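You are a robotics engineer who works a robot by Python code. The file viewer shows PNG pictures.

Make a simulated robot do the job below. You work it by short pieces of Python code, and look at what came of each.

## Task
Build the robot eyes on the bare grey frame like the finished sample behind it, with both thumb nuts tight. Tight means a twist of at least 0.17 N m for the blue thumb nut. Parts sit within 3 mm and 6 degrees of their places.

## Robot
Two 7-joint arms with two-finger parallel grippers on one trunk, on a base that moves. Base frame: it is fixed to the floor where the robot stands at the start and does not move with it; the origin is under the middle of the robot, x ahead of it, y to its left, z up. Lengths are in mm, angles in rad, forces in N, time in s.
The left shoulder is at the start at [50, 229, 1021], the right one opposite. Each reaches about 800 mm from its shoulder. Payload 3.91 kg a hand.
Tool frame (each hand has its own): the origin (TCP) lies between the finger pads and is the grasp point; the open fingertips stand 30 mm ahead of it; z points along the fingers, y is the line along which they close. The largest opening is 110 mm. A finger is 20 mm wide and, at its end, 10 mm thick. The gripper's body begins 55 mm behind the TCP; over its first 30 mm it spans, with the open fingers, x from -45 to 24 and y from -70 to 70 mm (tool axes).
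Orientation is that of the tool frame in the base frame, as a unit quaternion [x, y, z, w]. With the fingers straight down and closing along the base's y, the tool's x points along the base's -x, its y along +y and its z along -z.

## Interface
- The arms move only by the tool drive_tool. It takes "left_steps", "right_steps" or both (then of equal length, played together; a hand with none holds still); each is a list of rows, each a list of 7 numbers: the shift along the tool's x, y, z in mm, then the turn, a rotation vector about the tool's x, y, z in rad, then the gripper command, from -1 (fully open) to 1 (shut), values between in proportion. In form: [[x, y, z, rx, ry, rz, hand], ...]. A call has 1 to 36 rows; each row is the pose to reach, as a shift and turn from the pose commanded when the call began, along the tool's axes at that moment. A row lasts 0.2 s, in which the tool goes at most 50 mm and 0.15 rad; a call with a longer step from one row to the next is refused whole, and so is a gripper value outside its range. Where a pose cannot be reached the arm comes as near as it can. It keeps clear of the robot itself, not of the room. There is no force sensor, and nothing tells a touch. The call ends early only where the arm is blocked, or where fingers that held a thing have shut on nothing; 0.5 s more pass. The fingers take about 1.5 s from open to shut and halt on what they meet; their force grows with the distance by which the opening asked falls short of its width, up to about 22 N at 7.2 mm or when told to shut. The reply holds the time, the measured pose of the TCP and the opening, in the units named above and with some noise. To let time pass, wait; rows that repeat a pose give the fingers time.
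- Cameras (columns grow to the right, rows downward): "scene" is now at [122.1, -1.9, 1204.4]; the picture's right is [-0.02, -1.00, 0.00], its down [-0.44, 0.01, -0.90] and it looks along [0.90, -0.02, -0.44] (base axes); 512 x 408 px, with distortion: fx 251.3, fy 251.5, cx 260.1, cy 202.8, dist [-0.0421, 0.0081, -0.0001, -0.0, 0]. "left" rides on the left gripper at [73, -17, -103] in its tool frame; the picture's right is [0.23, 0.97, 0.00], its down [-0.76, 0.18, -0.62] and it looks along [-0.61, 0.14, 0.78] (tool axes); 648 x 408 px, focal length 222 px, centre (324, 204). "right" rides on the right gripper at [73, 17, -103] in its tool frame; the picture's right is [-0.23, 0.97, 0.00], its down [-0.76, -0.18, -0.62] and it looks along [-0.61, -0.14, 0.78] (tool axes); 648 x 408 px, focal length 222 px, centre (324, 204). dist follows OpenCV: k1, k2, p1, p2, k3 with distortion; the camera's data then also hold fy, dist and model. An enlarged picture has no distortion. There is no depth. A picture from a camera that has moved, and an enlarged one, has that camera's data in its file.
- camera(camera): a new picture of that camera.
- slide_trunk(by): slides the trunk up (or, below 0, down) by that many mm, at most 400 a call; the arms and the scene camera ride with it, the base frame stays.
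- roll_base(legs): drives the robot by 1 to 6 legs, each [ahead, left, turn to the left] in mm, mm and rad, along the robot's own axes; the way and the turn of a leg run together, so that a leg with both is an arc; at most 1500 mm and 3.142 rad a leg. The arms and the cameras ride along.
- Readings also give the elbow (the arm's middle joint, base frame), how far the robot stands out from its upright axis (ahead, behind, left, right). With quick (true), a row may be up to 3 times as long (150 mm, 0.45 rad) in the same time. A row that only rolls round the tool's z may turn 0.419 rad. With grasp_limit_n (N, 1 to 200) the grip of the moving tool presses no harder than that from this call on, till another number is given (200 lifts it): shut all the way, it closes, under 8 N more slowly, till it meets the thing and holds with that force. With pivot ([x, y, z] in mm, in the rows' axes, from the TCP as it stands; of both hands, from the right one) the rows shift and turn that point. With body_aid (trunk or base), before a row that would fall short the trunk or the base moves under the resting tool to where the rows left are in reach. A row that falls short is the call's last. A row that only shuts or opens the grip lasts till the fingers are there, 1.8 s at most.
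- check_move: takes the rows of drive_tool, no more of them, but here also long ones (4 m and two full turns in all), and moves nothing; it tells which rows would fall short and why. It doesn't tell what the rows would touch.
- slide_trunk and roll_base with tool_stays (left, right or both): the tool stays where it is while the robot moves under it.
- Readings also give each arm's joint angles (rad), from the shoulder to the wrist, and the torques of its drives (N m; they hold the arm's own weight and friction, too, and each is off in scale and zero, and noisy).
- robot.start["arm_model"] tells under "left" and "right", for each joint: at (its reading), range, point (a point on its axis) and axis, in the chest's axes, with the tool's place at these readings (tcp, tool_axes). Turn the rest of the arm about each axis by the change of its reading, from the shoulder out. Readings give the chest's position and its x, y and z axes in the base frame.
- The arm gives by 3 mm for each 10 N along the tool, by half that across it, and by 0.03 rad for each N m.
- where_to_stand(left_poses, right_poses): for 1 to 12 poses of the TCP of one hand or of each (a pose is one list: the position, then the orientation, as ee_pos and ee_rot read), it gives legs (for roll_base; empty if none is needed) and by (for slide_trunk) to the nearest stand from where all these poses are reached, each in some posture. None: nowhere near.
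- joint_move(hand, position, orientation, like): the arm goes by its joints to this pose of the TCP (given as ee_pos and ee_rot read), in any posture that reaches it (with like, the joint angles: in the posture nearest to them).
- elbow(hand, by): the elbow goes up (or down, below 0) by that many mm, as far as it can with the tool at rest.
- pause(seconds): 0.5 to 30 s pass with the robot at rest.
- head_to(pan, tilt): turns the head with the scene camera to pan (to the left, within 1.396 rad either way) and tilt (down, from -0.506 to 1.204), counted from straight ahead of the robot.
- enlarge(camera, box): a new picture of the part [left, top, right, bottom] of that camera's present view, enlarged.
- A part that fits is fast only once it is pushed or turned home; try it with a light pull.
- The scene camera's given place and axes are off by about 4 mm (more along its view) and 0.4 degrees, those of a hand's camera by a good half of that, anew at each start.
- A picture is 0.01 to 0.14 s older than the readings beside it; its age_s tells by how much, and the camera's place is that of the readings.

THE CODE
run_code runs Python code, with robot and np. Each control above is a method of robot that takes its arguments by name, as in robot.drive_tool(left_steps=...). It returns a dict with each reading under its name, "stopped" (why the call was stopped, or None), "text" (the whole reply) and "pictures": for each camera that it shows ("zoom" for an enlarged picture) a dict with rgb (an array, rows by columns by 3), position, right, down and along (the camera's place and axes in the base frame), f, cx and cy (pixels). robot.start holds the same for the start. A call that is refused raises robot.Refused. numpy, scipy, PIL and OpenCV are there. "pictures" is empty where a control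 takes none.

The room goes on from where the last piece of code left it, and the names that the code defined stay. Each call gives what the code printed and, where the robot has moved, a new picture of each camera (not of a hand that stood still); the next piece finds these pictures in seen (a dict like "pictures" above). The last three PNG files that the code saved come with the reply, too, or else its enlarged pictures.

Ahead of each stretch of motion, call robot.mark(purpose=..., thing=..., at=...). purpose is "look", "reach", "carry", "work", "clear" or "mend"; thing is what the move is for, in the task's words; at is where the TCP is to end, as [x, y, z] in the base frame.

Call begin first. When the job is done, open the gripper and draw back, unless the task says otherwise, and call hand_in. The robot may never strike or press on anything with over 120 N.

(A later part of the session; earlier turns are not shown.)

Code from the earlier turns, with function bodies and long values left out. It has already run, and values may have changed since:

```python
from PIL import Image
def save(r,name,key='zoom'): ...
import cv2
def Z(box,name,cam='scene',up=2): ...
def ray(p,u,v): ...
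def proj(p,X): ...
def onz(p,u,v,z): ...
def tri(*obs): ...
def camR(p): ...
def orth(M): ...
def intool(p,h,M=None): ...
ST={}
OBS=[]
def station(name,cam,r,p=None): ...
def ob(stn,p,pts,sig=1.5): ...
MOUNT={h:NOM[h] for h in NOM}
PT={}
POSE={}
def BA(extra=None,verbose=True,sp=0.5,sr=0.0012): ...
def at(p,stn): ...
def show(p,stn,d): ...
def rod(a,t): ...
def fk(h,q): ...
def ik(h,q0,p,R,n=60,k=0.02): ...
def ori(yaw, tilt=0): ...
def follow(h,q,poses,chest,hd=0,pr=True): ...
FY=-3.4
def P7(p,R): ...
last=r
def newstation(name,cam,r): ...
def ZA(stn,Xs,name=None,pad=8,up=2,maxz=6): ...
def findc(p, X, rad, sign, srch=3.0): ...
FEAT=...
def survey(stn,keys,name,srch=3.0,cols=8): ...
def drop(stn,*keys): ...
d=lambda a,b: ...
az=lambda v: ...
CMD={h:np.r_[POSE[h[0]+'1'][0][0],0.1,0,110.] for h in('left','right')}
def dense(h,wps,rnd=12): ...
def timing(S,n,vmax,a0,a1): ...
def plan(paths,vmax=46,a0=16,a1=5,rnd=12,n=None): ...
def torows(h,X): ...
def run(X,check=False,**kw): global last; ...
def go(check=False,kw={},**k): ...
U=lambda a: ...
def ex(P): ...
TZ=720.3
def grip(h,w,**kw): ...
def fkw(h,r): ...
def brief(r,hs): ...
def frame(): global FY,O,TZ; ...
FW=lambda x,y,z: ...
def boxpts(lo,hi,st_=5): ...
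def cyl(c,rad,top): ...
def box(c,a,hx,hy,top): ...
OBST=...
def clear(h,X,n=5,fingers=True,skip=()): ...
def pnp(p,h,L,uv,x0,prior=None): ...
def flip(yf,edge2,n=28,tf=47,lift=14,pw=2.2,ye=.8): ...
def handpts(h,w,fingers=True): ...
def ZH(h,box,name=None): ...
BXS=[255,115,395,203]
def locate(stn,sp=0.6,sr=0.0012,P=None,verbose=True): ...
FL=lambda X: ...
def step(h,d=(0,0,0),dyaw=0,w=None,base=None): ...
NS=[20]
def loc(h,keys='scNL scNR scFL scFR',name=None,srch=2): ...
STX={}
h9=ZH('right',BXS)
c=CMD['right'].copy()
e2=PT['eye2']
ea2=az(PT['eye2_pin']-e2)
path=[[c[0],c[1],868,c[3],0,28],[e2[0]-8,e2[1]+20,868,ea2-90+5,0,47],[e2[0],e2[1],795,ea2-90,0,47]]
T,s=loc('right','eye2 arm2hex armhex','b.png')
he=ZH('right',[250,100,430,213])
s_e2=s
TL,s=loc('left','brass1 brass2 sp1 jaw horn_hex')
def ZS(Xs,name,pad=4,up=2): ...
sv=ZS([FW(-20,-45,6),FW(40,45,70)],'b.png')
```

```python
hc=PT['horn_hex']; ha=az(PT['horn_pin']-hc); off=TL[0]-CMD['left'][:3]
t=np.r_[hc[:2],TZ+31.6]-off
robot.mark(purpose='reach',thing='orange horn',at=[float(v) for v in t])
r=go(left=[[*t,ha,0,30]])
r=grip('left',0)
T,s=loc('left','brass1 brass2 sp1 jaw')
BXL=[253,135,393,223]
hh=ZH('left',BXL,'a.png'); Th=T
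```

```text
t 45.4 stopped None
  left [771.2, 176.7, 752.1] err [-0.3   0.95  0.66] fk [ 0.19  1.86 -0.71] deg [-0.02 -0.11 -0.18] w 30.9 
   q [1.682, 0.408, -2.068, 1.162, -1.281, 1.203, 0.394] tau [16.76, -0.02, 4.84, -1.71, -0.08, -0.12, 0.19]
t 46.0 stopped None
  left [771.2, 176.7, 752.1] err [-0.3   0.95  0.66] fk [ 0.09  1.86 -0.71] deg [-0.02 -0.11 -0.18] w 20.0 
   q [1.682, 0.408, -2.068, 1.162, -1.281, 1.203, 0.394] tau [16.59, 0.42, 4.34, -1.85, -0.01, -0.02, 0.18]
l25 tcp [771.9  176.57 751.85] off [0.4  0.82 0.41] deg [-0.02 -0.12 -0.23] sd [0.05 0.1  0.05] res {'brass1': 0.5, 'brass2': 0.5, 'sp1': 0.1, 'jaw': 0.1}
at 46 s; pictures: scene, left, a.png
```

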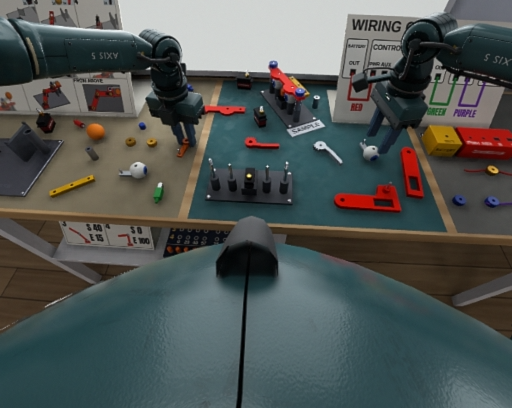

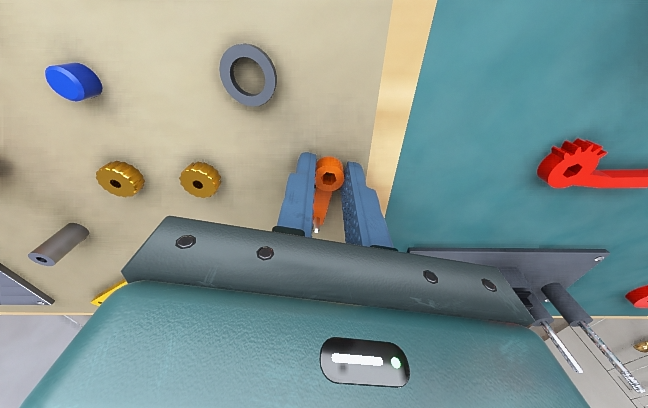

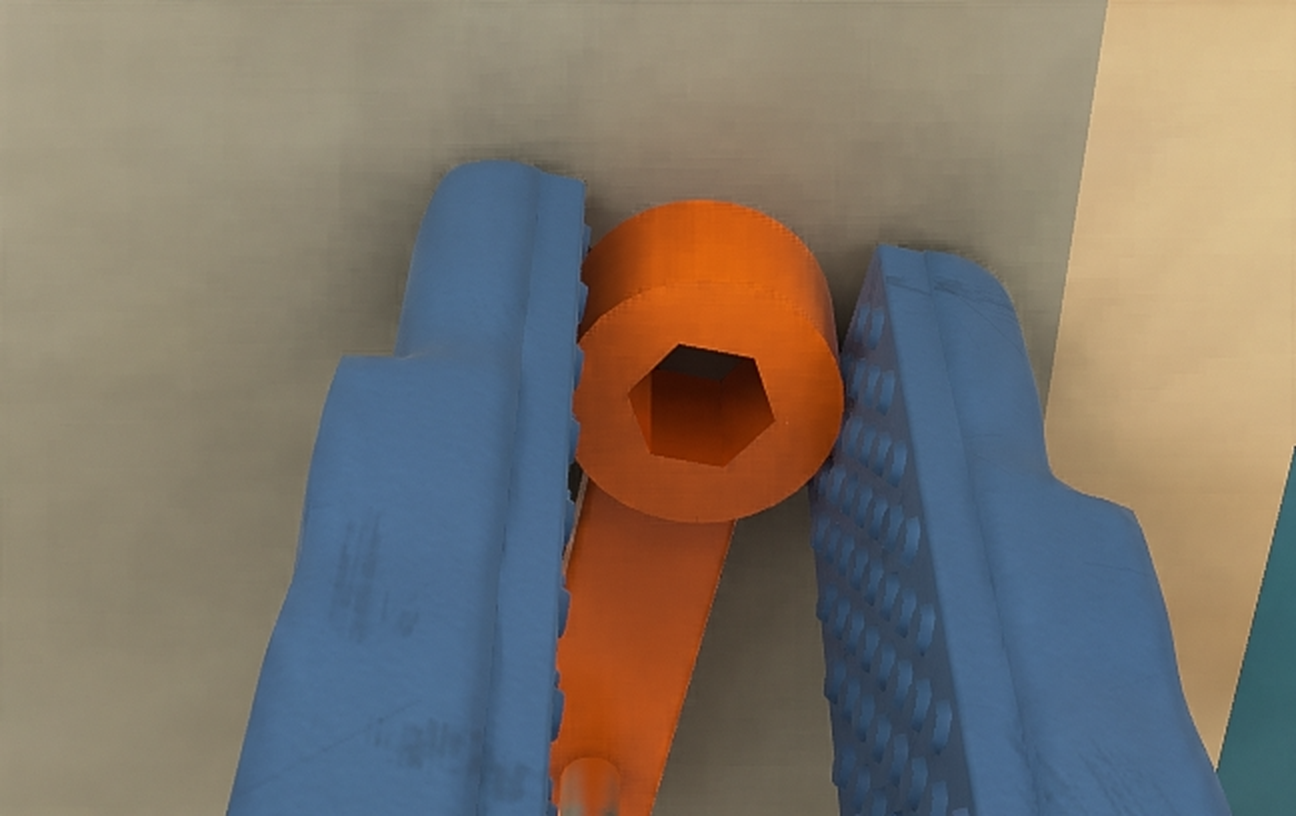

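```python
def hfind(h,X,rad,sign,srch=2,tiles=None):
    # circle at tool-frame point X (plane z = X[2]); returns refined tool-frame point
    full=intool(dict(f=221.8,cx=324.,cy=204.),h,MOUNT); c=np.clip(proj(full,X),[54,34],[594,374])
    p=ZH(h,np.round(np.r_[c-[54,34],c+[54,34]])); uv,rd,s,E=findc(p,X,rad,sign,srch)
    if tiles is not None:
        w=int(max(40,1.8*np.abs(E-uv).max())); M=np.array([[75/w,0,75-(uv[0]-.5)*75/w],[0,75/w,75-(uv[1]-.5)*75/w]]); t=cv2.warpAffine(p['im'],M,(150,150),flags=cv2.INTER_CUBIC)
        for e in E[::4]: cv2.circle(t,tuple(np.round((e-uv)*75/w+75).astype(int).tolist()),1,(0,255,0),-1)
        cv2.putText(t,'%.2f %.0f'%(rd,s),(2,12),0,.42,(255,0,255),1); tiles.append(t)
    return onz(p,*uv,X[2])
def sheet(tiles,name='b.png'): Image.fromarray(np.hstack(tiles)).save(name)
zb=Th[0][2]-TZ
V=np.array([onz(hh,*uv,zb-12.1) for uv in((679,343),(755,358),(775,421),(725,467),(650,454),(628,396))]); hub=V.mean(0); print(hub,[round(az(v-hub)) for v in V],np.linalg.norm(V-hub,axis=1))
tl=[]; pin=hfind('left',[hub[0]-42,hub[1],zb-20],1.25,1,2,tl); print(pin,np.linalg.norm((pin-hub)[:2]))
dy=np.degrees(np.arctan2((pin-hub)[1],-(pin-hub)[0])); print('in-hand yaw',dy)
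yw=FY-dy; inh=np.r_[hub[:2],zb]; t=FW(0,0,51.2+4)-ori(yw)@inh; c=CMD['left']
path=[[c[0],c[1],800,c[3]-3,0,0],[t[0]+60,t[1]+50,865,yw+35,0,0],[t[0],t[1],860,yw,0,0],[*t,yw,0,0]]
OBST['rhand']=cyl(CMD['right'][:2],110,1100)
X=plan({'left':path},vmax=8,rnd=9)['left']; X[:,5]=20; clear('left',X); del OBST['rhand']
robot.mark(purpose='carry',thing='orange horn',at=[float(t[0]),float(t[1]),float(TZ+42.3+zb)])
r=go(left=path,rnd=9,vmax=42,a0=10,a1=3)
T,s=loc('left','scNL scNR scFL scFR pL pR',srch=1.5)
pin2=hfind('left',pin,1.25,1,2,tl); hub2=hfind('left',hub,4.72,-1,2,tl); print(pin2-pin,hub2-hub); sheet(tl)
print('hub',FL(T[0]+T[1]@inh),'pin',FL(T[0]+T[1]@pin2))
h_=ZH('left',BXL); Image.fromarray(h_['rgb']).save('a.png')
```

```text
[-0.42 -0.04 19.17] [-31, 29, 89, 148, -150, -93] [5.47 5.42 5.32 5.36 5.4  5.3 ]
[-42.67   0.63  11.27] 42.25256861214885
in-hand yaw 0.8972500007714446
clearance [('pL', 7.7), ('pR', 8.2), ('table', 8.8), ('pLpost', 14.8), ('pRpost', 15.1)]
t 52.5 stopped None
  left [623.8, 18.4, 805.2] err [-1.14  0.11 -1.85] fk [-0.06  2.17 -0.28] deg [-0.   -0.11  0.06] w 20.0 
   q [1.728, 0.297, -1.829, 1.705, -1.449, 1.342, -1.841] tau [13.88, 1.05, 5.43, -1.01, 0.0, -0.02, 0.2]
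l26 tcp [624.51  18.35 806.9 ] off [-0.44  0.06 -0.15] deg [-0.04 -0.1   0.08] sd [0.07 0.06 0.09] res {'scNL': 0.3, 'scNR': 0.1, 'scFL': 0.7, 'scFR': 0.4, 'pL': 0.2, 'pR': 0.4}
[ 0. -0.  0.] [ 0.01 -0.01  0.  ]
hub [-0.39  0.01 55.05] pin [41.83  0.08 75.13]
at 52 s; pictures: scene, left, b.png, a.png
```

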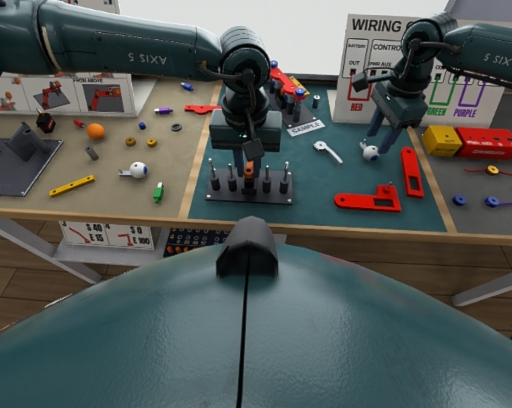

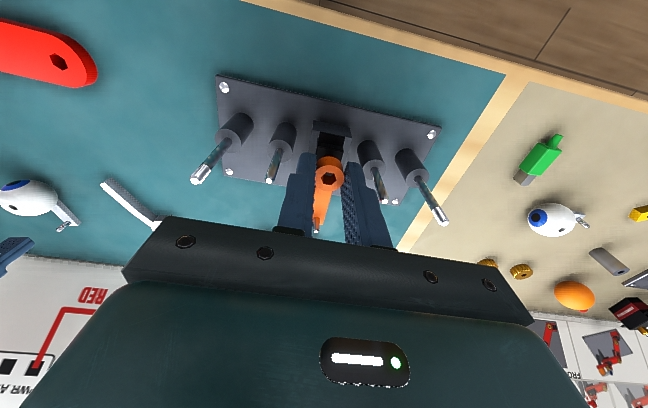

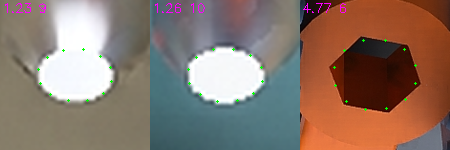

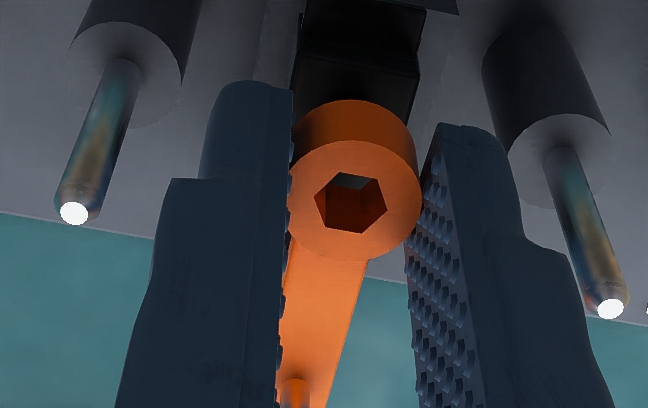

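```python
r=run({'left':[step('left',(.35,0,-d)) for d in(2,4,6,8)]})
T,s=loc('left'); print('hub',FL(T[0]+T[1]@inh), hfind('left',pin,1.25,1)-pin)
if FL(T[0]+T[1]@inh)[2]<48.5:
    robot.mark(purpose='work',thing='orange horn',at=[float(t[0]),float(t[1]),float(TZ+42.3+zb)])
    r=run({'left':[step('left',(0,0,-d)) for d in(2.5,5,6.5,7.5)]})
    T,s=loc('left'); print('hub',FL(T[0]+T[1]@inh), hfind('left',pin,1.25,1)-pin,hfind('left',hub,4.72,-1)-hub)
h_=ZH('left',BXL); Image.fromarray(h_['rgb']).save('a.png')
```

```text
t 53.6 stopped None
  left [625.6, 18.9, 798.3] err [ 0.31  0.63 -0.75] fk [ 0.09  1.71 -0.26] deg [-0.   -0.11  0.06] w 20.0 
   q [1.714, 0.293, -1.838, 1.7, -1.463, 1.33, -1.843] tau [14.09, 0.83, 5.55, -0.79, -0.09, -0.06, 0.24]
l27 tcp [625.29  18.48 799.89] off [-0.01  0.21  0.84] deg [-0.02 -0.11  0.08] sd [0.1  0.13 0.11] res {'scNL': 0.2, 'scNR': 0.2, 'scFL': 0.5, 'scFR': 0.4}
hub [ 0.39  0.2  48.04] [-0. -0.  0.]
t 54.6 stopped None
  left [625.2, 18.4, 793.9] err [-0.09  0.13  2.35] fk [0.31 1.78 1.15] deg [-0.   -0.11  0.06] w 20.0 
   q [1.703, 0.291, -1.845, 1.696, -1.473, 1.321, -1.841] tau [12.08, 0.49, 4.55, -0.82, -0.16, -0.19, 0.16]
l28 tcp [625.45  18.43 793.67] off [0.16 0.16 2.12] deg [-0.03 -0.12  0.09] sd [0.09 0.12 0.1 ] res {'scNL': 0.2, 'scNR': 0.2, 'scFL': 0.5, 'scFR': 0.3}
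hub [ 0.56  0.16 41.82] [ 0.01 -0.    0.  ] [-0.2   0.09  0.  ]
at 55 s; pictures: scene, left, a.png
```

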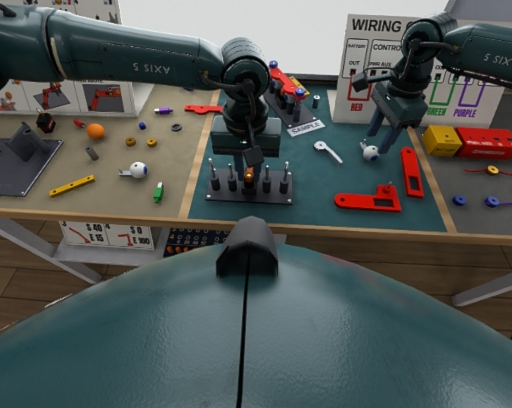

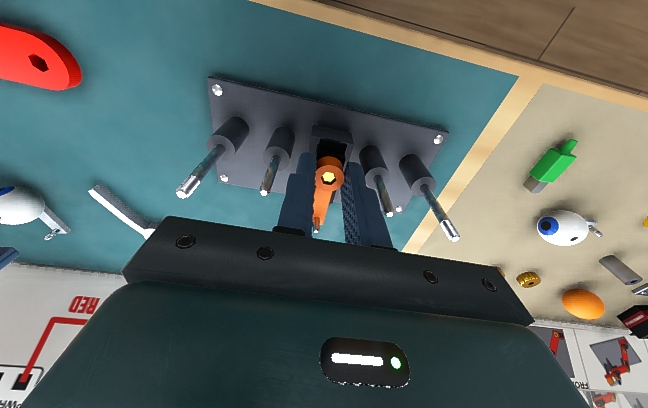

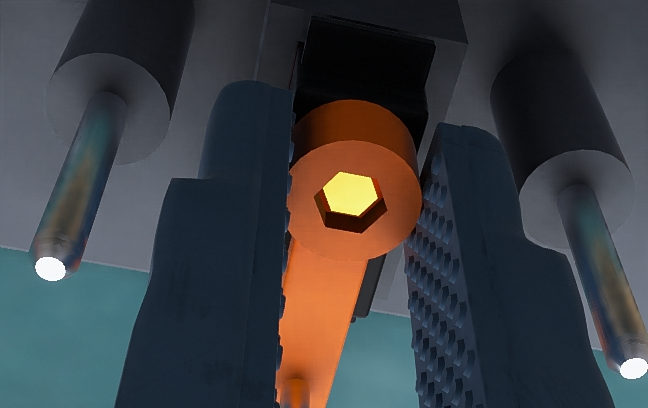

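```python
robot.mark(purpose='clear',thing='orange horn',at=[625,18,865])
r=run({'left':[step('left',(-.2,0,1.6),w=28),step('left',(-.2,0,1.8),w=28)]})
c=CMD['left'].copy(); e1=PT['eye1']; ea1=az(PT['eye1_pin']-e1); print(e1,ea1)
path=[[c[0],c[1],866,c[3],0,28],[e1[0]-3,e1[1]-15,850,ea1+90-8,0,46],[e1[0],e1[1],795,ea1+90,0,46]]
clear('left',plan({'left':path},vmax=8,rnd=9)['left'])
robot.mark(purpose='reach',thing='eye',at=[float(e1[0]),float(e1[1]),759])
r=go(left=path,rnd=9)
TL,s=loc('left','eye1 link1 link2 link3')
q=at(he,s_e2); C0=q['position']
d=[ray(q,2*u,2*v)[1] for u,v in((255,94),(255,265),(338,180),(180,140),(310,120),(315,238))]
for zc in(13,14,15,16):
    cc=np.r_[PT['eye2'][:2],TZ+zc]; print(zc,[round(float(np.linalg.norm(np.cross(cc-C0,x))),2) for x in d])
for z in(4,5,6): print(z,[((onz(q,2*u,2*v,TZ+z)-PT['eye2'])@np.array([U(ea2),U(ea2+90)]).T) for u,v in((466,92),(470,143),(337,170))])
print((onz(q,2*461,2*83,TZ)-PT['eye2'])@np.array([U(ea2),U(ea2+90)]).T)
```

```text
t 55.3 stopped None
  left [624.7, 18.9, 792.0] err [-0.39  0.62 -1.35] fk [-0.04  1.65 -0.95] deg [-0.   -0.11  0.06] w 27.7 
   q [1.703, 0.291, -1.845, 1.698, -1.473, 1.321, -1.841] tau [14.74, 1.5, 5.7, -0.65, -0.01, 0.02, 0.23]
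[672.05 267.99 750.59] 89.37884589607815
clearance [('pL', 3.3), ('pR', 3.8), ('pLpost', 8.0), ('pRpost', 8.2), ('pLL', 18.2)]
t 61.6 stopped None
  left [671.7, 268.1, 793.7] err [-0.35  0.11 -1.3 ] fk [ 0.19  2.63 -1.33] deg [ 0.   0.  -0.3] w 46.0 
   q [1.897, 0.859, -2.135, 1.723, -1.398, 1.236, 0.757] tau [13.34, -0.86, 5.45, -0.89, -0.15, -0.06, 0.23]
l29 tcp [672.57 268.48 794.61] off [ 0.52  0.49 -0.39] deg [ 0.02 -0.01 -0.32] sd [0.14 0.1  0.22] res {'eye1': 0.4, 'link1': 0.4, 'link2': 0.2, 'link3': 0.2}
13 [17.41, 18.96, 18.29, 17.95, 17.05, 18.67]
14 [17.74, 18.44, 18.21, 18.03, 17.27, 18.3]
15 [18.08, 17.93, 18.14, 18.13, 17.5, 17.94]
16 [18.41, 17.42, 18.07, 18.23, 17.74, 17.58]
4 [array([48.12,  5.01]), array([48.15, -6.77]), array([17.86, -6.39])]
5 [array([47.96,  5.4 ]), array([47.99, -6.3 ]), array([17.87, -5.93])]
6 [array([47.8,  5.8]), array([47.82, -5.84]), array([17.89, -5.47])]
[47.85  5.66]
at 62 s; pictures: scene, left, 295_zoom.png, 296_zoom.png, 297_zoom.png
```

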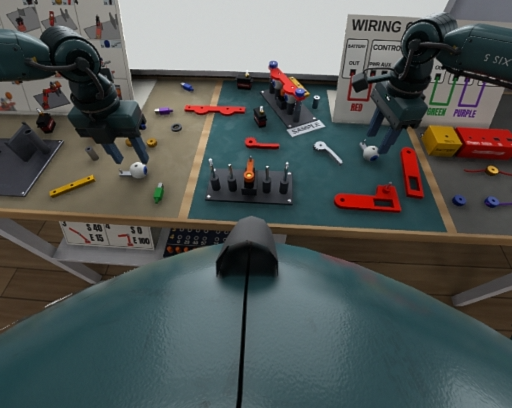

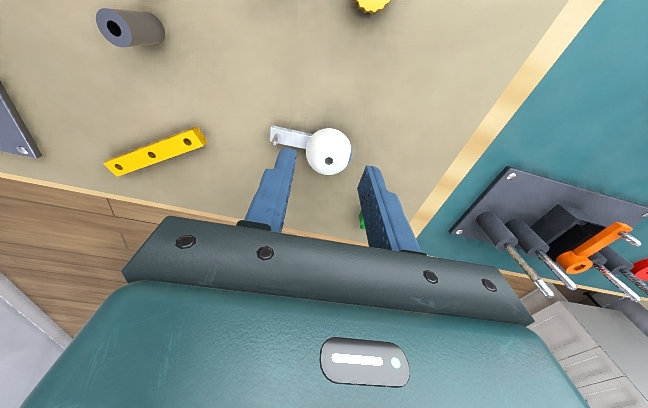

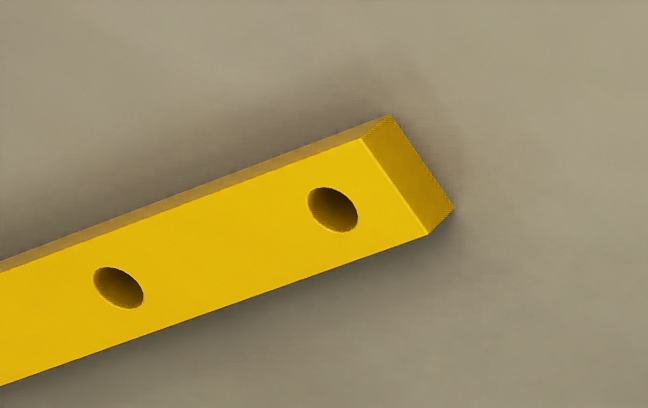

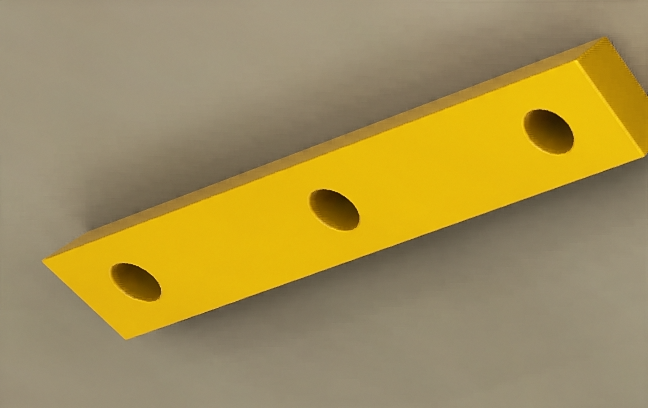

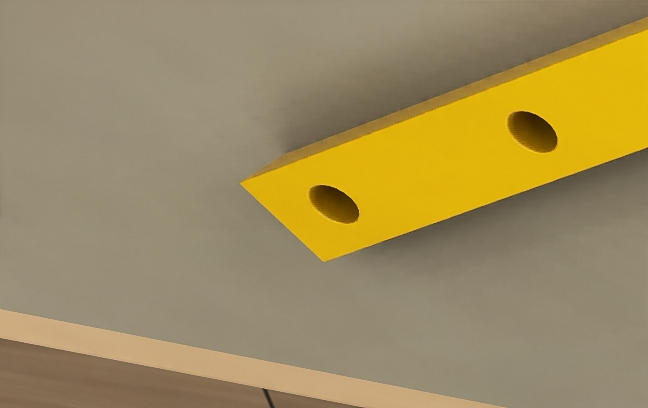

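```python
T,s=loc('right','eye2 arm2hex armhex'); off=T[0]-CMD['right'][:3]
t=np.r_[e2[:2],TZ+37.8]-off*[.7,.7,0]
robot.mark(purpose='reach',thing='eye',at=[float(v) for v in t])
r=go(right=[[*t,ea2-90,0,46]])
r=grip('right',0)
T,s=loc('right','arm2hex armhex'); zb=T[0][2]-TZ
tl=[]; hole=hfind('right',[0,0,zb-30],3.2,-1,2.5,tl); pin=hfind('right',[0,42,zb-20],1.25,1,2,tl); sheet(tl); print(zb,hole,pin,np.linalg.norm((pin-hole)[:2]))
BXE=[275,125,415,213]
he=ZH('right',BXE,'a.png')
```

```text
r30 tcp [ 725.69 -267.01  794.86] off [ 0.88 -0.57 -0.14] deg [-0.01  0.15  0.06] sd [0.1  0.11 0.12] res {'eye2': 0.5, 'arm2hex': 0.4, 'armhex': 0.3}
t 62.6 stopped None
  right [724.7, -266.0, 758.1] err [ 0.5   0.05 -0.28] fk [ 0.5   2.05 -0.69] deg [-0.01  0.16  0.17] w 46.0 
   q [1.56, 0.778, -1.787, 1.449, -1.548, 1.351, -1.077] tau [14.16, 0.13, 6.31, 0.6, 0.02, -0.04, -0.08]
t 63.4 stopped None
  right [724.6, -266.2, 758.2] err [ 0.4  -0.15 -0.18] fk [ 0.5   2.05 -0.69] deg [-0.01  0.16  0.01] w 34.9 
   q [1.56, 0.778, -1.787, 1.449, -1.548, 1.351, -1.077] tau [14.21, -0.18, 6.29, 0.59, 0.08, 0.01, -0.04]
not seen: ['arm2hex', 'armhex']
r31 tcp [ 724.6 -266.2  758.2] off [ 0.4  -0.15 -0.18] deg [-0.01  0.16  0.01] sd [0.6 0.6 0.6] res {}
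37.61891699996795 [-0.38 -0.01  7.62] [-0.59 42.12 17.62] 42.128123485143135
at 63 s; pictures: scene, right, b.png, a.png
```

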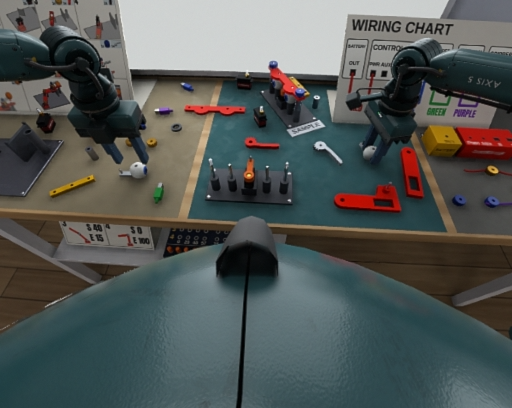

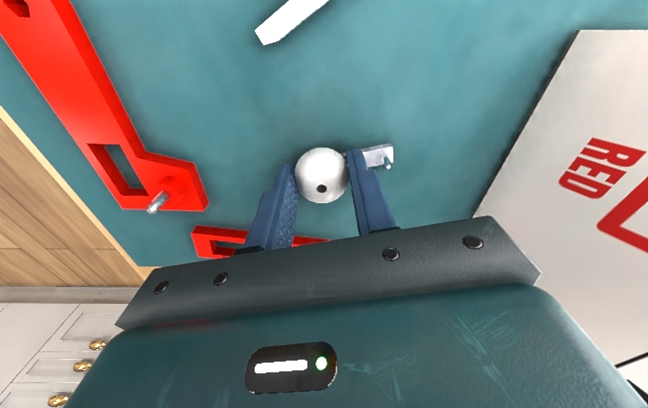

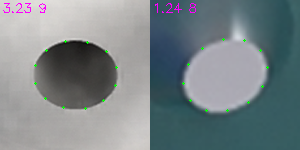

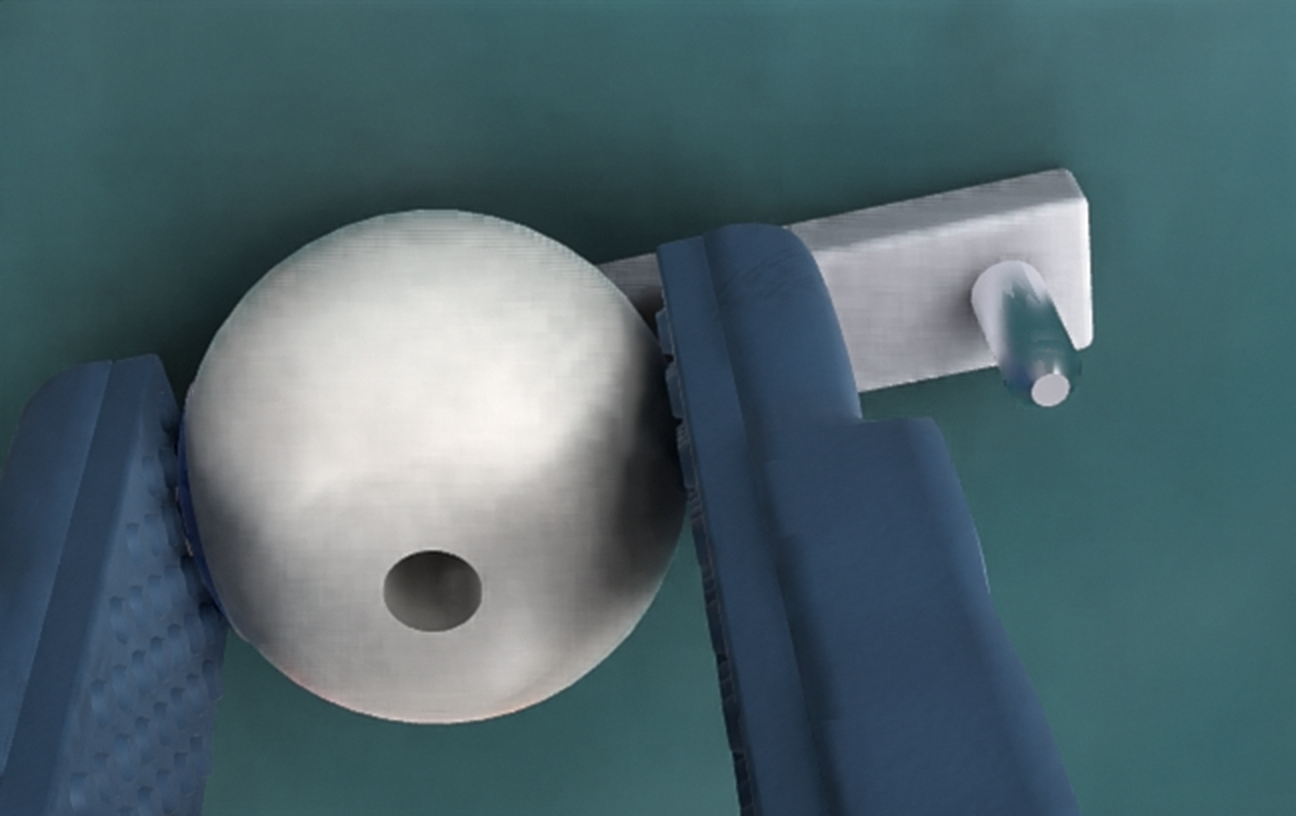

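```python
zb=37.4; hole=hfind('right',[0,0,zb-30],3.2,-1,2.5); pin=hfind('right',[-.5,42,zb-20],1.25,1,1)
def yawfor(v,target):  # hand yaw that makes tool-frame vector v point to azimuth target
    return target-az(ori(0)@v)
def near(a,b): return a+360*np.round((b-a)/360)
yw=near(yawfor(pin-hole,FY),-93); inh=np.r_[hole[:2],zb]; t=FW(0,-36,85)-ori(yw)@inh; c=CMD['right']; print(yw,t)
path=[[c[0],c[1],805,c[3],0,0],[t[0]+35,t[1]-55,868,yw+2,0,0],[t[0],t[1],866,yw,0,0],[*t,yw,0,0]]
robot.mark(purpose='carry',thing='eye',at=[float(t[0]),float(t[1]),float(TZ+42+zb)])
r=go(right=path,rnd=8,vmax=38,a0=10,a1=3)
T,s=loc('right','scNL scNR scFL scFR pL pLL',srch=1.5,name='c.png')
tl=[];hole2=hfind('right',hole,3.2,-1,2.5,tl); pin2=hfind('right',pin,1.25,1,1,tl); print(hole2-hole,pin2-pin)
print('hole',FL(T[0]+T[1]@inh),'pin',FL(T[0]+T[1]@pin2))
```

```text
-93.23042624542752 [623.13 -17.47 842.98]
t 66.5 stopped None
  right [623.4, -17.0, 843.3] err [0.27 0.47 0.32] fk [ 0.58  2.23 -0.9 ] deg [-0.32  0.17  0.23] w 34.9 
   q [1.723, 0.314, -1.714, 1.707, -1.438, 1.461, -0.141] tau [13.85, -0.37, 6.59, 0.26, 0.0, -0.06, 0.01]
not seen: ['scNL', 'scNR', 'scFL', 'scFR', 'pLL']
r32 tcp [623.53 -16.89 843.28] off [0.39 0.58 0.3 ] deg [-0.32  0.17  0.23] sd [0.14 0.08 0.6 ] res {'pL': 0.0}
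[0.03 0.   0.  ] [0.13 0.06 0.  ]
hole [  0.26 -35.61  85.3 ] pin [ 42.42 -35.2  105.19]
at 67 s; pictures: scene, right, c.png
```

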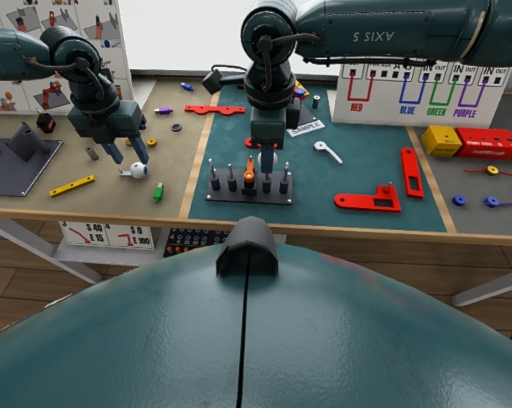

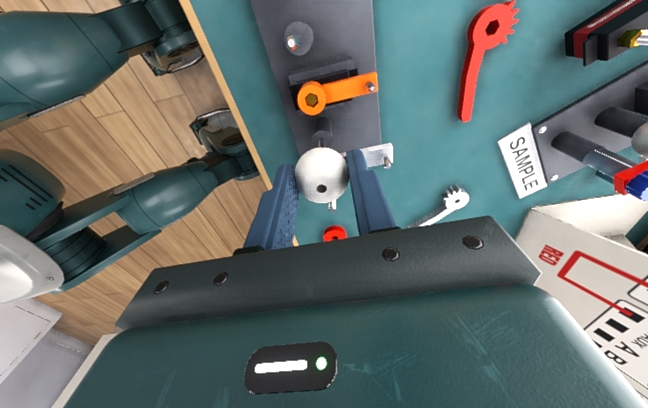

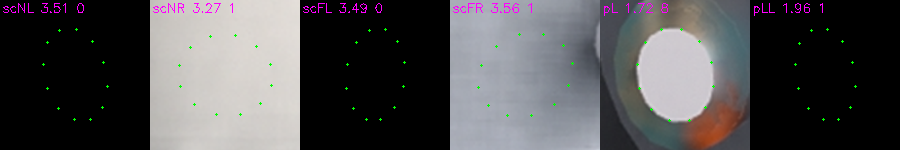

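```python
T,s=loc('right','pL pRR jaw sNR sFR',srch=1.5,name='c.png')
print('hole',FL(T[0]+T[1]@inh),'pin',FL(T[0]+T[1]@pin2))
ST[s]=STX[s]; p=ZA(s,FW(42,0,62)); uv,rd,sc_,E=findc(p,FW(42,0,62),1.25,1,2); print('horn pin',FL(onz(p,*uv,TZ+62)),rd,sc_); del ST[s]
q=at(STX[s]['pic'],s); print('wheel',onz(q,228,110,100),onz(q,228,110,0),onz(q,196,60,100), onz(q,240,160,250))
sv=ZS([FW(0,-70,50),FW(40,10,120)],'b.png',up=1)
```

```text
not seen: ['pRR']
r33 tcp [623.51 -16.93 843.09] off [0.38 0.54 0.11] deg [-0.27  0.2   0.2 ] sd [0.11 0.07 0.27] res {'pL': 0.2, 'jaw': 0.7, 'sNR': 0.4, 'sFR': 0.6}
hole [  0.23 -35.62  85.11] pin [ 42.4  -35.25 104.98]
horn pin [42.64  0.2  62.  ] 1.234582053399003 7.2128392428853845
wheel [241.15 -79.41 100.  ] [193.24 -95.51   0.  ] [225.33  85.56 100.  ] [ 263.25 -214.36  250.  ]
at 67 s; pictures: c.png, b.png
```

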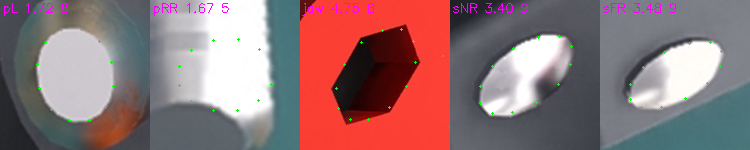

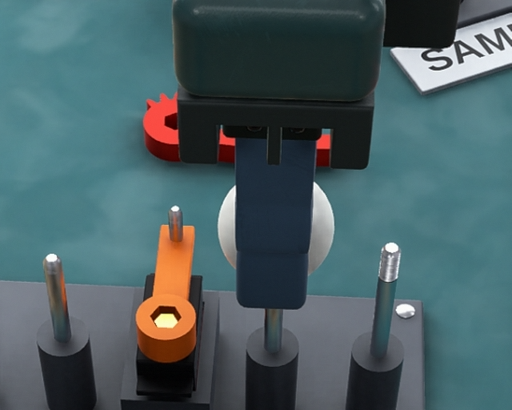

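```python
r=run({'right':[step('right',(-.25,-.38,-d),-.35) for d in(2,4,6.5,9.5)]})
T,s=loc('right','pL jaw sNR sFR',srch=1.5); pin2=hfind('right',pin,1.25,1,2); hole2=hfind('right',hole,3.2,-1,2.5)
print('hole',FL(T[0]+T[1]@inh),'pin',FL(T[0]+T[1]@pin2),hole2-hole,pin2-pin)
if FL(T[0]+T[1]@inh)[2]<77 and np.linalg.norm(hole2-hole)<.5:
    d0=FL(T[0]+T[1]@inh)[2]-41.4
    r=run({'right':[step('right',(0,0,-d0*f)) for f in(.12,.3,.52,.72,.87,.96,1)]})
    T,s=loc('right','pL jaw sNR sFR',srch=1.5); pin2=hfind('right',pin,1.25,1,2)
    print('hole',FL(T[0]+T[1]@inh),'pin',FL(T[0]+T[1]@pin2),pin2-pin)
sv=ZS([FW(0,-70,30),FW(40,10,100)],'b.png',up=1)
```

```text
t 67.7 stopped None
  right [623.1, -17.2, 833.2] err [ 0.24  0.63 -0.28] fk [ 0.54  2.5  -0.03] deg [-0.24  0.25  0.02] w 34.9 
   q [1.709, 0.314, -1.724, 1.71, -1.454, 1.447, -0.131] tau [13.52, -0.66, 6.41, -0.14, 0.01, -0.01, -0.01]
r34 tcp [623.24 -17.57 834.06] off [0.38 0.26 0.58] deg [-0.2   0.21  0.06] sd [0.1  0.07 0.28] res {'pL': 0.4, 'jaw': 0.5, 'sNR': 0.7, 'sFR': 0.4}
hole [ -0.02 -36.24  76.08] pin [ 42.15 -36.27  95.93] [0.03 0.   0.  ] [0.11 0.06 0.  ]
t 69.1 stopped None
  right [622.6, -18.0, 799.7] err [-0.26 -0.17  0.9 ] fk [0.91 2.04 0.9 ] deg [-0.24  0.25  0.02] w 34.9 
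   q [1.653, 0.307, -1.765, 1.703, -1.513, 1.398, -0.124] tau [12.49, -0.79, 5.75, 0.32, -0.01, -0.16, -0.11]
r35 tcp [623.29 -17.54 800.75] off [0.43 0.29 1.95] deg [-0.23  0.2   0.06] sd [0.07 0.05 0.27] res {'pL': 0.3, 'jaw': 0.6, 'sNR': 0.9, 'sFR': 0.3}
hole [  0.04 -36.22  42.77] pin [ 42.19 -36.25  62.63] [0.1  0.04 0.  ]
at 69 s; pictures: scene, right, b.png
```

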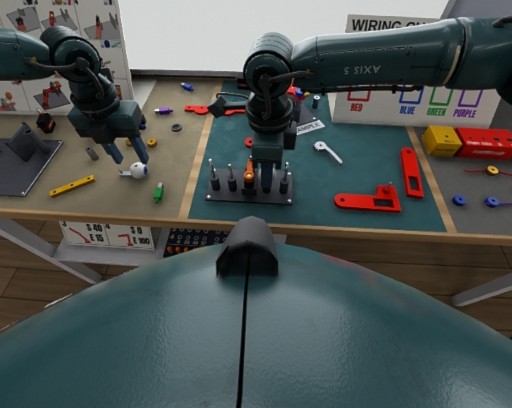

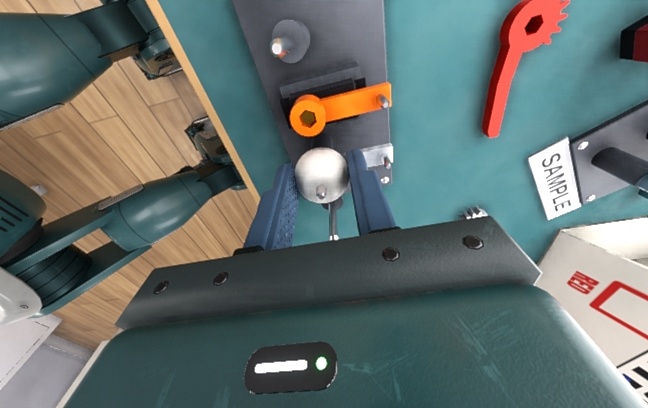

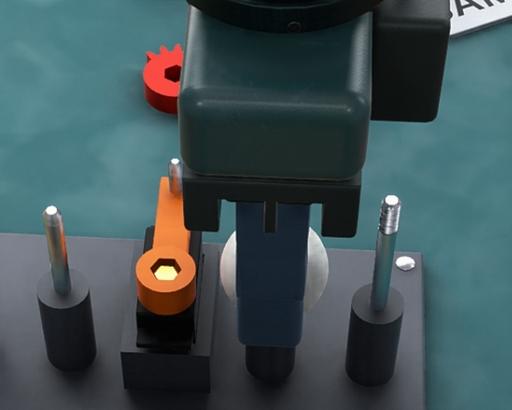

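```python
robot.mark(purpose='clear',thing='eye',at=[745,-190,885])
r=run({'right':[step('right',(0,0,1),w=45),step('right',(0,0,1.2),w=45)]})
c=CMD['right'].copy()
path=[[c[0],c[1],862,c[3],0,45],[745,-190,885,-85,6,36]]
clear('right',plan({'right':path},vmax=8,rnd=9)['right'])
r=go(right=path,rnd=9)
off=TL[0]-CMD['left'][:3]; t=np.r_[e1[:2],TZ+37.8]-off*[.8,.8,0]
robot.mark(purpose='reach',thing='eye',at=[float(v) for v in t])
r=go(left=[[*t,ea1+90+.2,0,46]])
r=grip('left',0)
T,s=loc('left','link1 link2 link3 sp1 scFL brass1'); zb=T[0][2]-TZ
tl=[]; hole=hfind('left',[0,0,zb-30],3.2,-1,2.5,tl); pin=hfind('left',[0,-42,zb-20],1.25,1,2,tl); sheet(tl); print(zb,hole,pin,np.linalg.norm((pin-hole)[:2]))
```

```text
t 69.9 stopped None
  right [622.5, -18.0, 799.7] err [-0.36 -0.17 -0.3 ] fk [ 0.24  2.21 -0.48] deg [-0.24  0.25  0.02] w 44.5 
   q [1.653, 0.307, -1.765, 1.705, -1.513, 1.398, -0.124] tau [14.48, 0.06, 6.38, 0.56, 0.09, 0.06, -0.05]
clearance [('pR', 19.2), ('pRpost', 19.5), ('pRR', 21.9), ('pRRpost', 29.1), ('plate', 51.3)]
t 72.2 stopped None
  right [745.3, -190.2, 884.6] err [ 0.3 -0.2 -0.4] fk [ 0.23  1.53 -1.73] deg [0.07 0.19 0.1 ] w 37.5 
   q [1.782, 0.539, -1.742, 1.349, -1.457, 1.623, -0.867] tau [15.06, -1.06, 6.1, 0.04, -0.07, 0.05, 0.0]
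t 73.3 stopped None
  left [672.6, 268.3, 758.2] err [ 0.96  0.7  -0.18] fk [ 1.    2.85 -0.35] deg [0.   0.   0.08] w 46.0 
   q [1.838, 0.836, -2.173, 1.703, -1.435, 1.154, 0.777] tau [12.93, -0.82, 5.18, -0.93, -0.13, -0.09, 0.26]
t 74.1 stopped None
  left [672.7, 268.3, 758.2] err [ 1.06  0.7  -0.18] fk [ 0.44  2.35 -0.45] deg [0.   0.   0.08] w 34.4 
   q [1.838, 0.836, -2.173, 1.705, -1.435, 1.154, 0.777] tau [12.84, -1.26, 5.25, -0.74, -0.04, -0.05, 0.22]
not seen: ['brass1']
l36 tcp [672.03 268.4  758.49] off [0.39 0.8  0.11] deg [-0.05 -0.05 -0.03] sd [0.05 0.13 0.06] res {'link1': 0.9, 'link2': 0.4, 'link3': 0.4, 'sp1': 0.7, 'scFL': 0.5}
37.90513580863217 [-0.01 -0.08  7.91] [  0.02 -42.1   17.91] 42.01640789728868
at 74 s; pictures: scene, right, left, b.png
```

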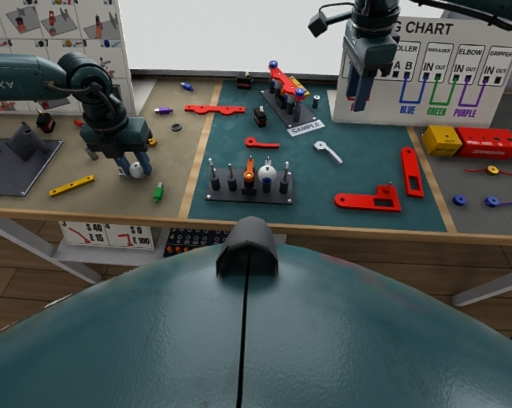

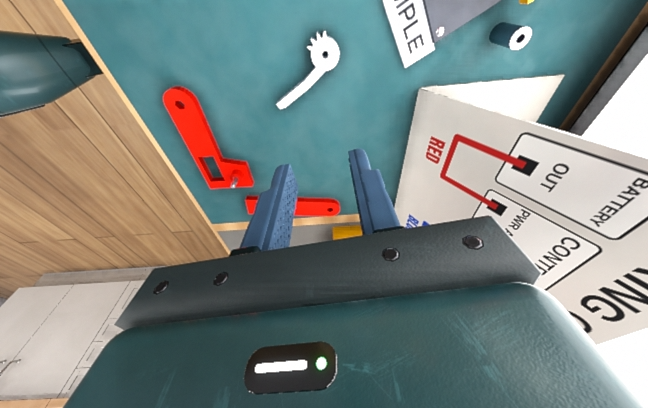

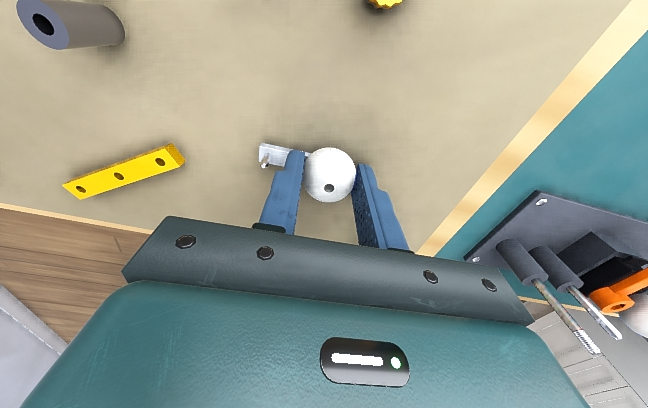

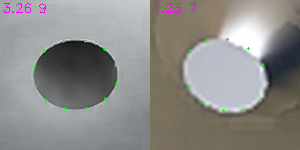

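```python
yw=near(yawfor(pin-hole,FY),87); inh=np.r_[hole[:2],zb]; t=FW(0,36,85)-ori(yw)@inh; c=CMD['left']; print(yw,t)
path=[[c[0],c[1],805,c[3]-3,0,0],[t[0]+12,t[1]+75,870,yw+22,0,0],[t[0],t[1],866,yw,0,0],[*t,yw,0,0]]
robot.mark(purpose='carry',thing='eye',at=[float(t[0]),float(t[1]),float(TZ+42+zb)])
r=go(left=path,rnd=8,vmax=40,a0=10,a1=3)
T,s=loc('left','pR jaw sNR sFR scFR scNR b3 b4',srch=1.5,name='c.png')
hole2=hfind('left',hole,3.2,-1,2.5); pin2=hfind('left',pin,1.25,1,1); print(hole2-hole,pin2-pin)
print('hole',FL(T[0]+T[1]@inh),'pin',FL(T[0]+T[1]@pin2))
def wfind(s,X,rad,sign,srch=2,tiles=None):
    ST[s]=STX[s]; p=ZA(s,X); del ST[s]; uv,rd,sc_,E=findc(p,X,rad,sign,srch)
    if tiles is not None:
        w=int(max(40,1.8*np.abs(E-uv).max())); M=np.array([[75/w,0,75-(uv[0]-.5)*75/w],[0,75/w,75-(uv[1]-.5)*75/w]]); t=cv2.warpAffine(p['im'],M,(150,150),flags=cv2.INTER_CUBIC)
        for e in E[::4]: cv2.circle(t,tuple(np.round((e-uv)*75/w+75).astype(int).tolist()),1,(0,255,0),-1)
        cv2.putText(t,'%.2f %.0f'%(rd,sc_),(2,12),0,.42,(255,0,255),1); tiles.append(t)
    return onz(p,*uv,X[2])
tl=[]; print([FL(wfind(s,FW(42,y,62),1.25,1,2,tl)) for y in(-36,0)]); sheet(tl)
```

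```text
86.52455414747914 [627.49  54.15 843.49]
t 78.6 stopped None
  left [626.4, 54.6, 842.2] err [-1.09  0.45 -1.29] fk [-1.94  0.17 -1.23] deg [ 0.07 -0.25 -0.25] w 34.4 
   q [1.876, 0.391, -1.901, 1.772, -1.33, 1.316, -0.333] tau [13.16, 1.48, 5.79, -1.83, 0.09, 0.06, 0.21]
not seen: ['sNR', 'sFR', 'scFR', 'scNR']
l37 tcp [627.17  54.55 842.77] off [-0.32  0.39 -0.72] deg [ 0.05 -0.26  0.01] sd [0.1  0.08 0.29] res {'pR': 0.2, 'jaw': 1.2, 'b3': 0.5, 'b4': 0.4}
[-0.01 -0.    0.  ] [ 0.   -0.05  0.  ]
hole [-0.18 36.42 84.28] pin [ 41.8   36.4  104.47]
[array([ 42.1 , -36.34,  62.  ]), array([42.57,  0.22, 62.  ])]
at 79 s; pictures: scene, left, c.png, b.png
```

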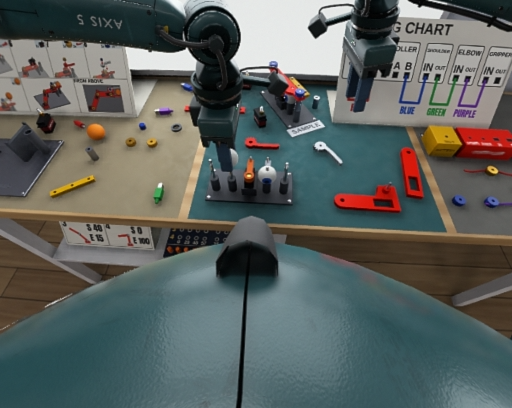

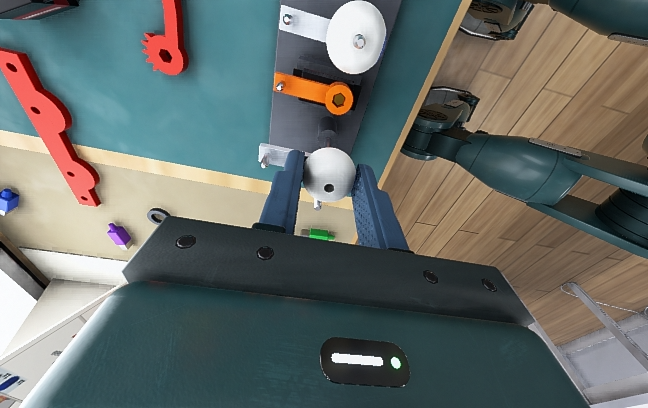

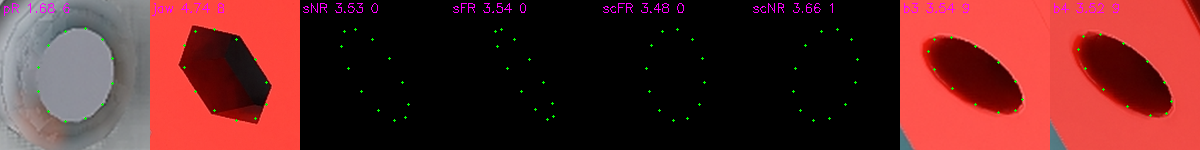

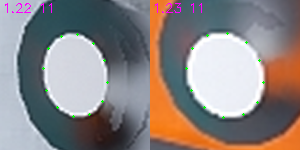

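```python
K='pR b1 b2 b3 b4'
r=run({'left':[step('left',(.15,-.42,-d)) for d in(1.5,3.5,6,9)]})
T,s=loc('left',K,srch=1.5); pin2=hfind('left',pin,1.25,1,2); hole2=hfind('left',hole,3.2,-1,2.5)
print('hole',FL(T[0]+T[1]@inh),'pin',FL(T[0]+T[1]@pin2),hole2-hole,pin2-pin)
if FL(T[0]+T[1]@inh)[2]<77 and np.linalg.norm(hole2-hole)<.5:
    d0=FL(T[0]+T[1]@inh)[2]-41.6
    r=run({'left':[step('left',(0,0,-d0*f)) for f in(.12,.3,.52,.72,.87,.96,1)]})
    T,s=loc('left',K,srch=1.5); pin2=hfind('left',pin,1.25,1,2)
    print('hole',FL(T[0]+T[1]@inh),'pin',FL(T[0]+T[1]@pin2),pin2-pin)
sv=ZS([FW(0,70,30),FW(40,-50,100)],'b.png',up=1)
```

```text
t 79.6 stopped None
  left [628.1, 54.5, 833.3] err [ 0.48  0.78 -1.19] fk [-1.44 -0.16 -0.07] deg [ 0.16 -0.17 -0.25] w 34.4 
   q [1.862, 0.386, -1.909, 1.77, -1.346, 1.304, -0.33] tau [13.39, 1.23, 5.71, -1.17, -0.09, -0.15, 0.25]
l38 tcp [627.59  53.94 835.13] off [-0.03  0.21  0.64] deg [ 0.05 -0.24 -0.28] sd [0.13 0.07 0.41] res {'pR': 0.5, 'b1': 0.7, 'b2': 0.7, 'b3': 1.1, 'b4': 0.6}
hole [ 0.27 35.83 76.64] pin [42.24 35.61 96.82] [-0. -0. -0.] [-0.   -0.04  0.  ]
t 81.3 stopped None
  left [628.7, 53.3, 800.0] err [ 1.08 -0.42  0.56] fk [-2.17 -0.52 -0.03] deg [ 0.07 -0.25 -0.25] w 34.4 
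   q [1.799, 0.374, -1.946, 1.765, -1.41, 1.25, -0.312] tau [12.36, 0.08, 5.04, -1.34, -0.08, -0.12, 0.19]
not seen: ['b3', 'b4']
l39 tcp [627.45  53.92 800.11] off [-0.17  0.19  0.67] deg [ 0.05 -0.24 -0.3 ] sd [0.08 0.06 0.33] res {'pR': 0.3, 'b1': 0.4, 'b2': 0.4}
hole [ 0.13 35.8  41.62] pin [42.08 35.58 61.79] [-0.02 -0.02  0.  ]
at 81 s; pictures: scene, left, b.png
```

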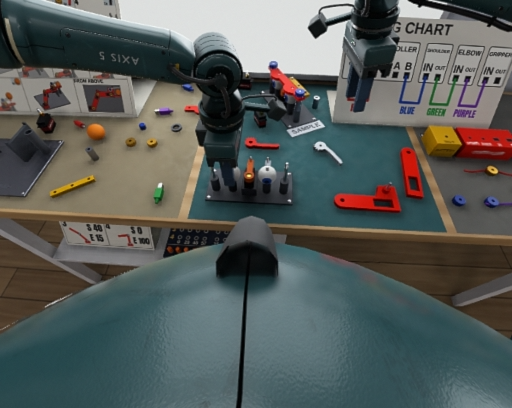

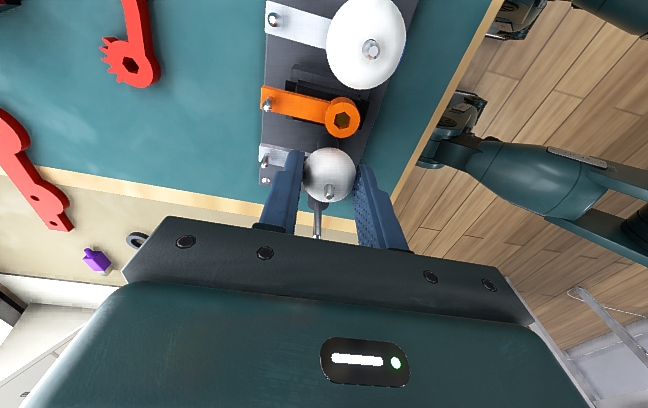

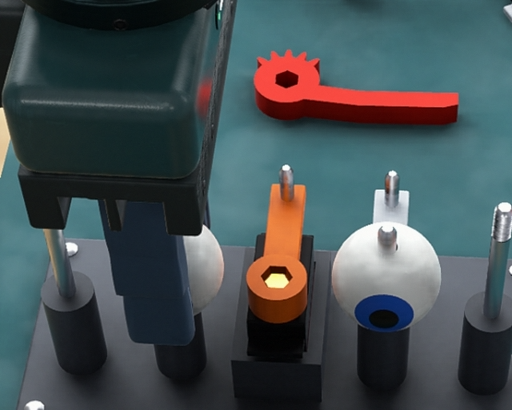

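```python
robot.mark(purpose='clear',thing='eye',at=[628,54,862])
r=run({'left':[step('left',(0,0,.3),w=45),step('left',(0,0,.5),w=45)]})
c=CMD['left'].copy(); lc=PT['link2']; la=az(PT['link3']-PT['link1']); print(lc,la)
path=[[c[0],c[1],866,c[3],0,45],[lc[0],lc[1]-200,868,c[3]+15,0,36],[lc[0],lc[1],815,la,0,30],[lc[0]-.3,lc[1]-.4,TZ+31.6,la,0,28]]
OBST['sp1']=cyl(PT['sp1'],8,TZ+32); del OBST['eye2']
clear('left',plan({'left':path},vmax=8,rnd=10)['left'])
robot.mark(purpose='reach',thing='yellow link',at=[float(lc[0]),float(lc[1]),752])
r=go(left=path,rnd=10,a1=3)
T,s=loc('left','link1 link2 link3 sp1 brass1 brass2')
print([T[1].T@(PT[k]-T[0]) for k in('link1','link2','link3')])
sv=ZS([FW(0,70,30),FW(40,-70,100)],'b.png',up=1)
```

```text
t 82.5 stopped None
  left [626.6, 53.3, 799.7] err [-1.02 -0.42 -0.24] fk [-1.28 -0.11 -1.58] deg [ 0.16 -0.17 -0.25] w 44.6 
   q [1.798, 0.374, -1.948, 1.763, -1.412, 1.248, -0.312] tau [13.63, 0.74, 5.59, -1.03, -0.04, -0.04, 0.19]
[635.75 410.74 729.5 ] 120.5567059795312
clearance [('table', 1.6), ('pL', 19.3), ('pLpost', 19.5), ('pLL', 29.1), ('pLLpost', 29.2)]
t 85.8 stopped None
  left [635.3, 411.1, 752.6] err [-0.15  0.76  0.42] fk [-1.34  1.03 -0.7 ] deg [-0.16 -0.04 -0.15] w 27.6 
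   q [1.843, 1.21, -2.166, 1.691, -1.511, 1.223, -0.6] tau [10.05, -2.29, 5.41, -0.8, -0.11, -0.14, 0.2]

Python died in this piece (out of memory, or a crash in a library). The names are as they were before it; the robot is as its last call left it.
at 86 s; pictures: scene, left, 403_zoom.png, 404_zoom.png, 405_zoom.png
```

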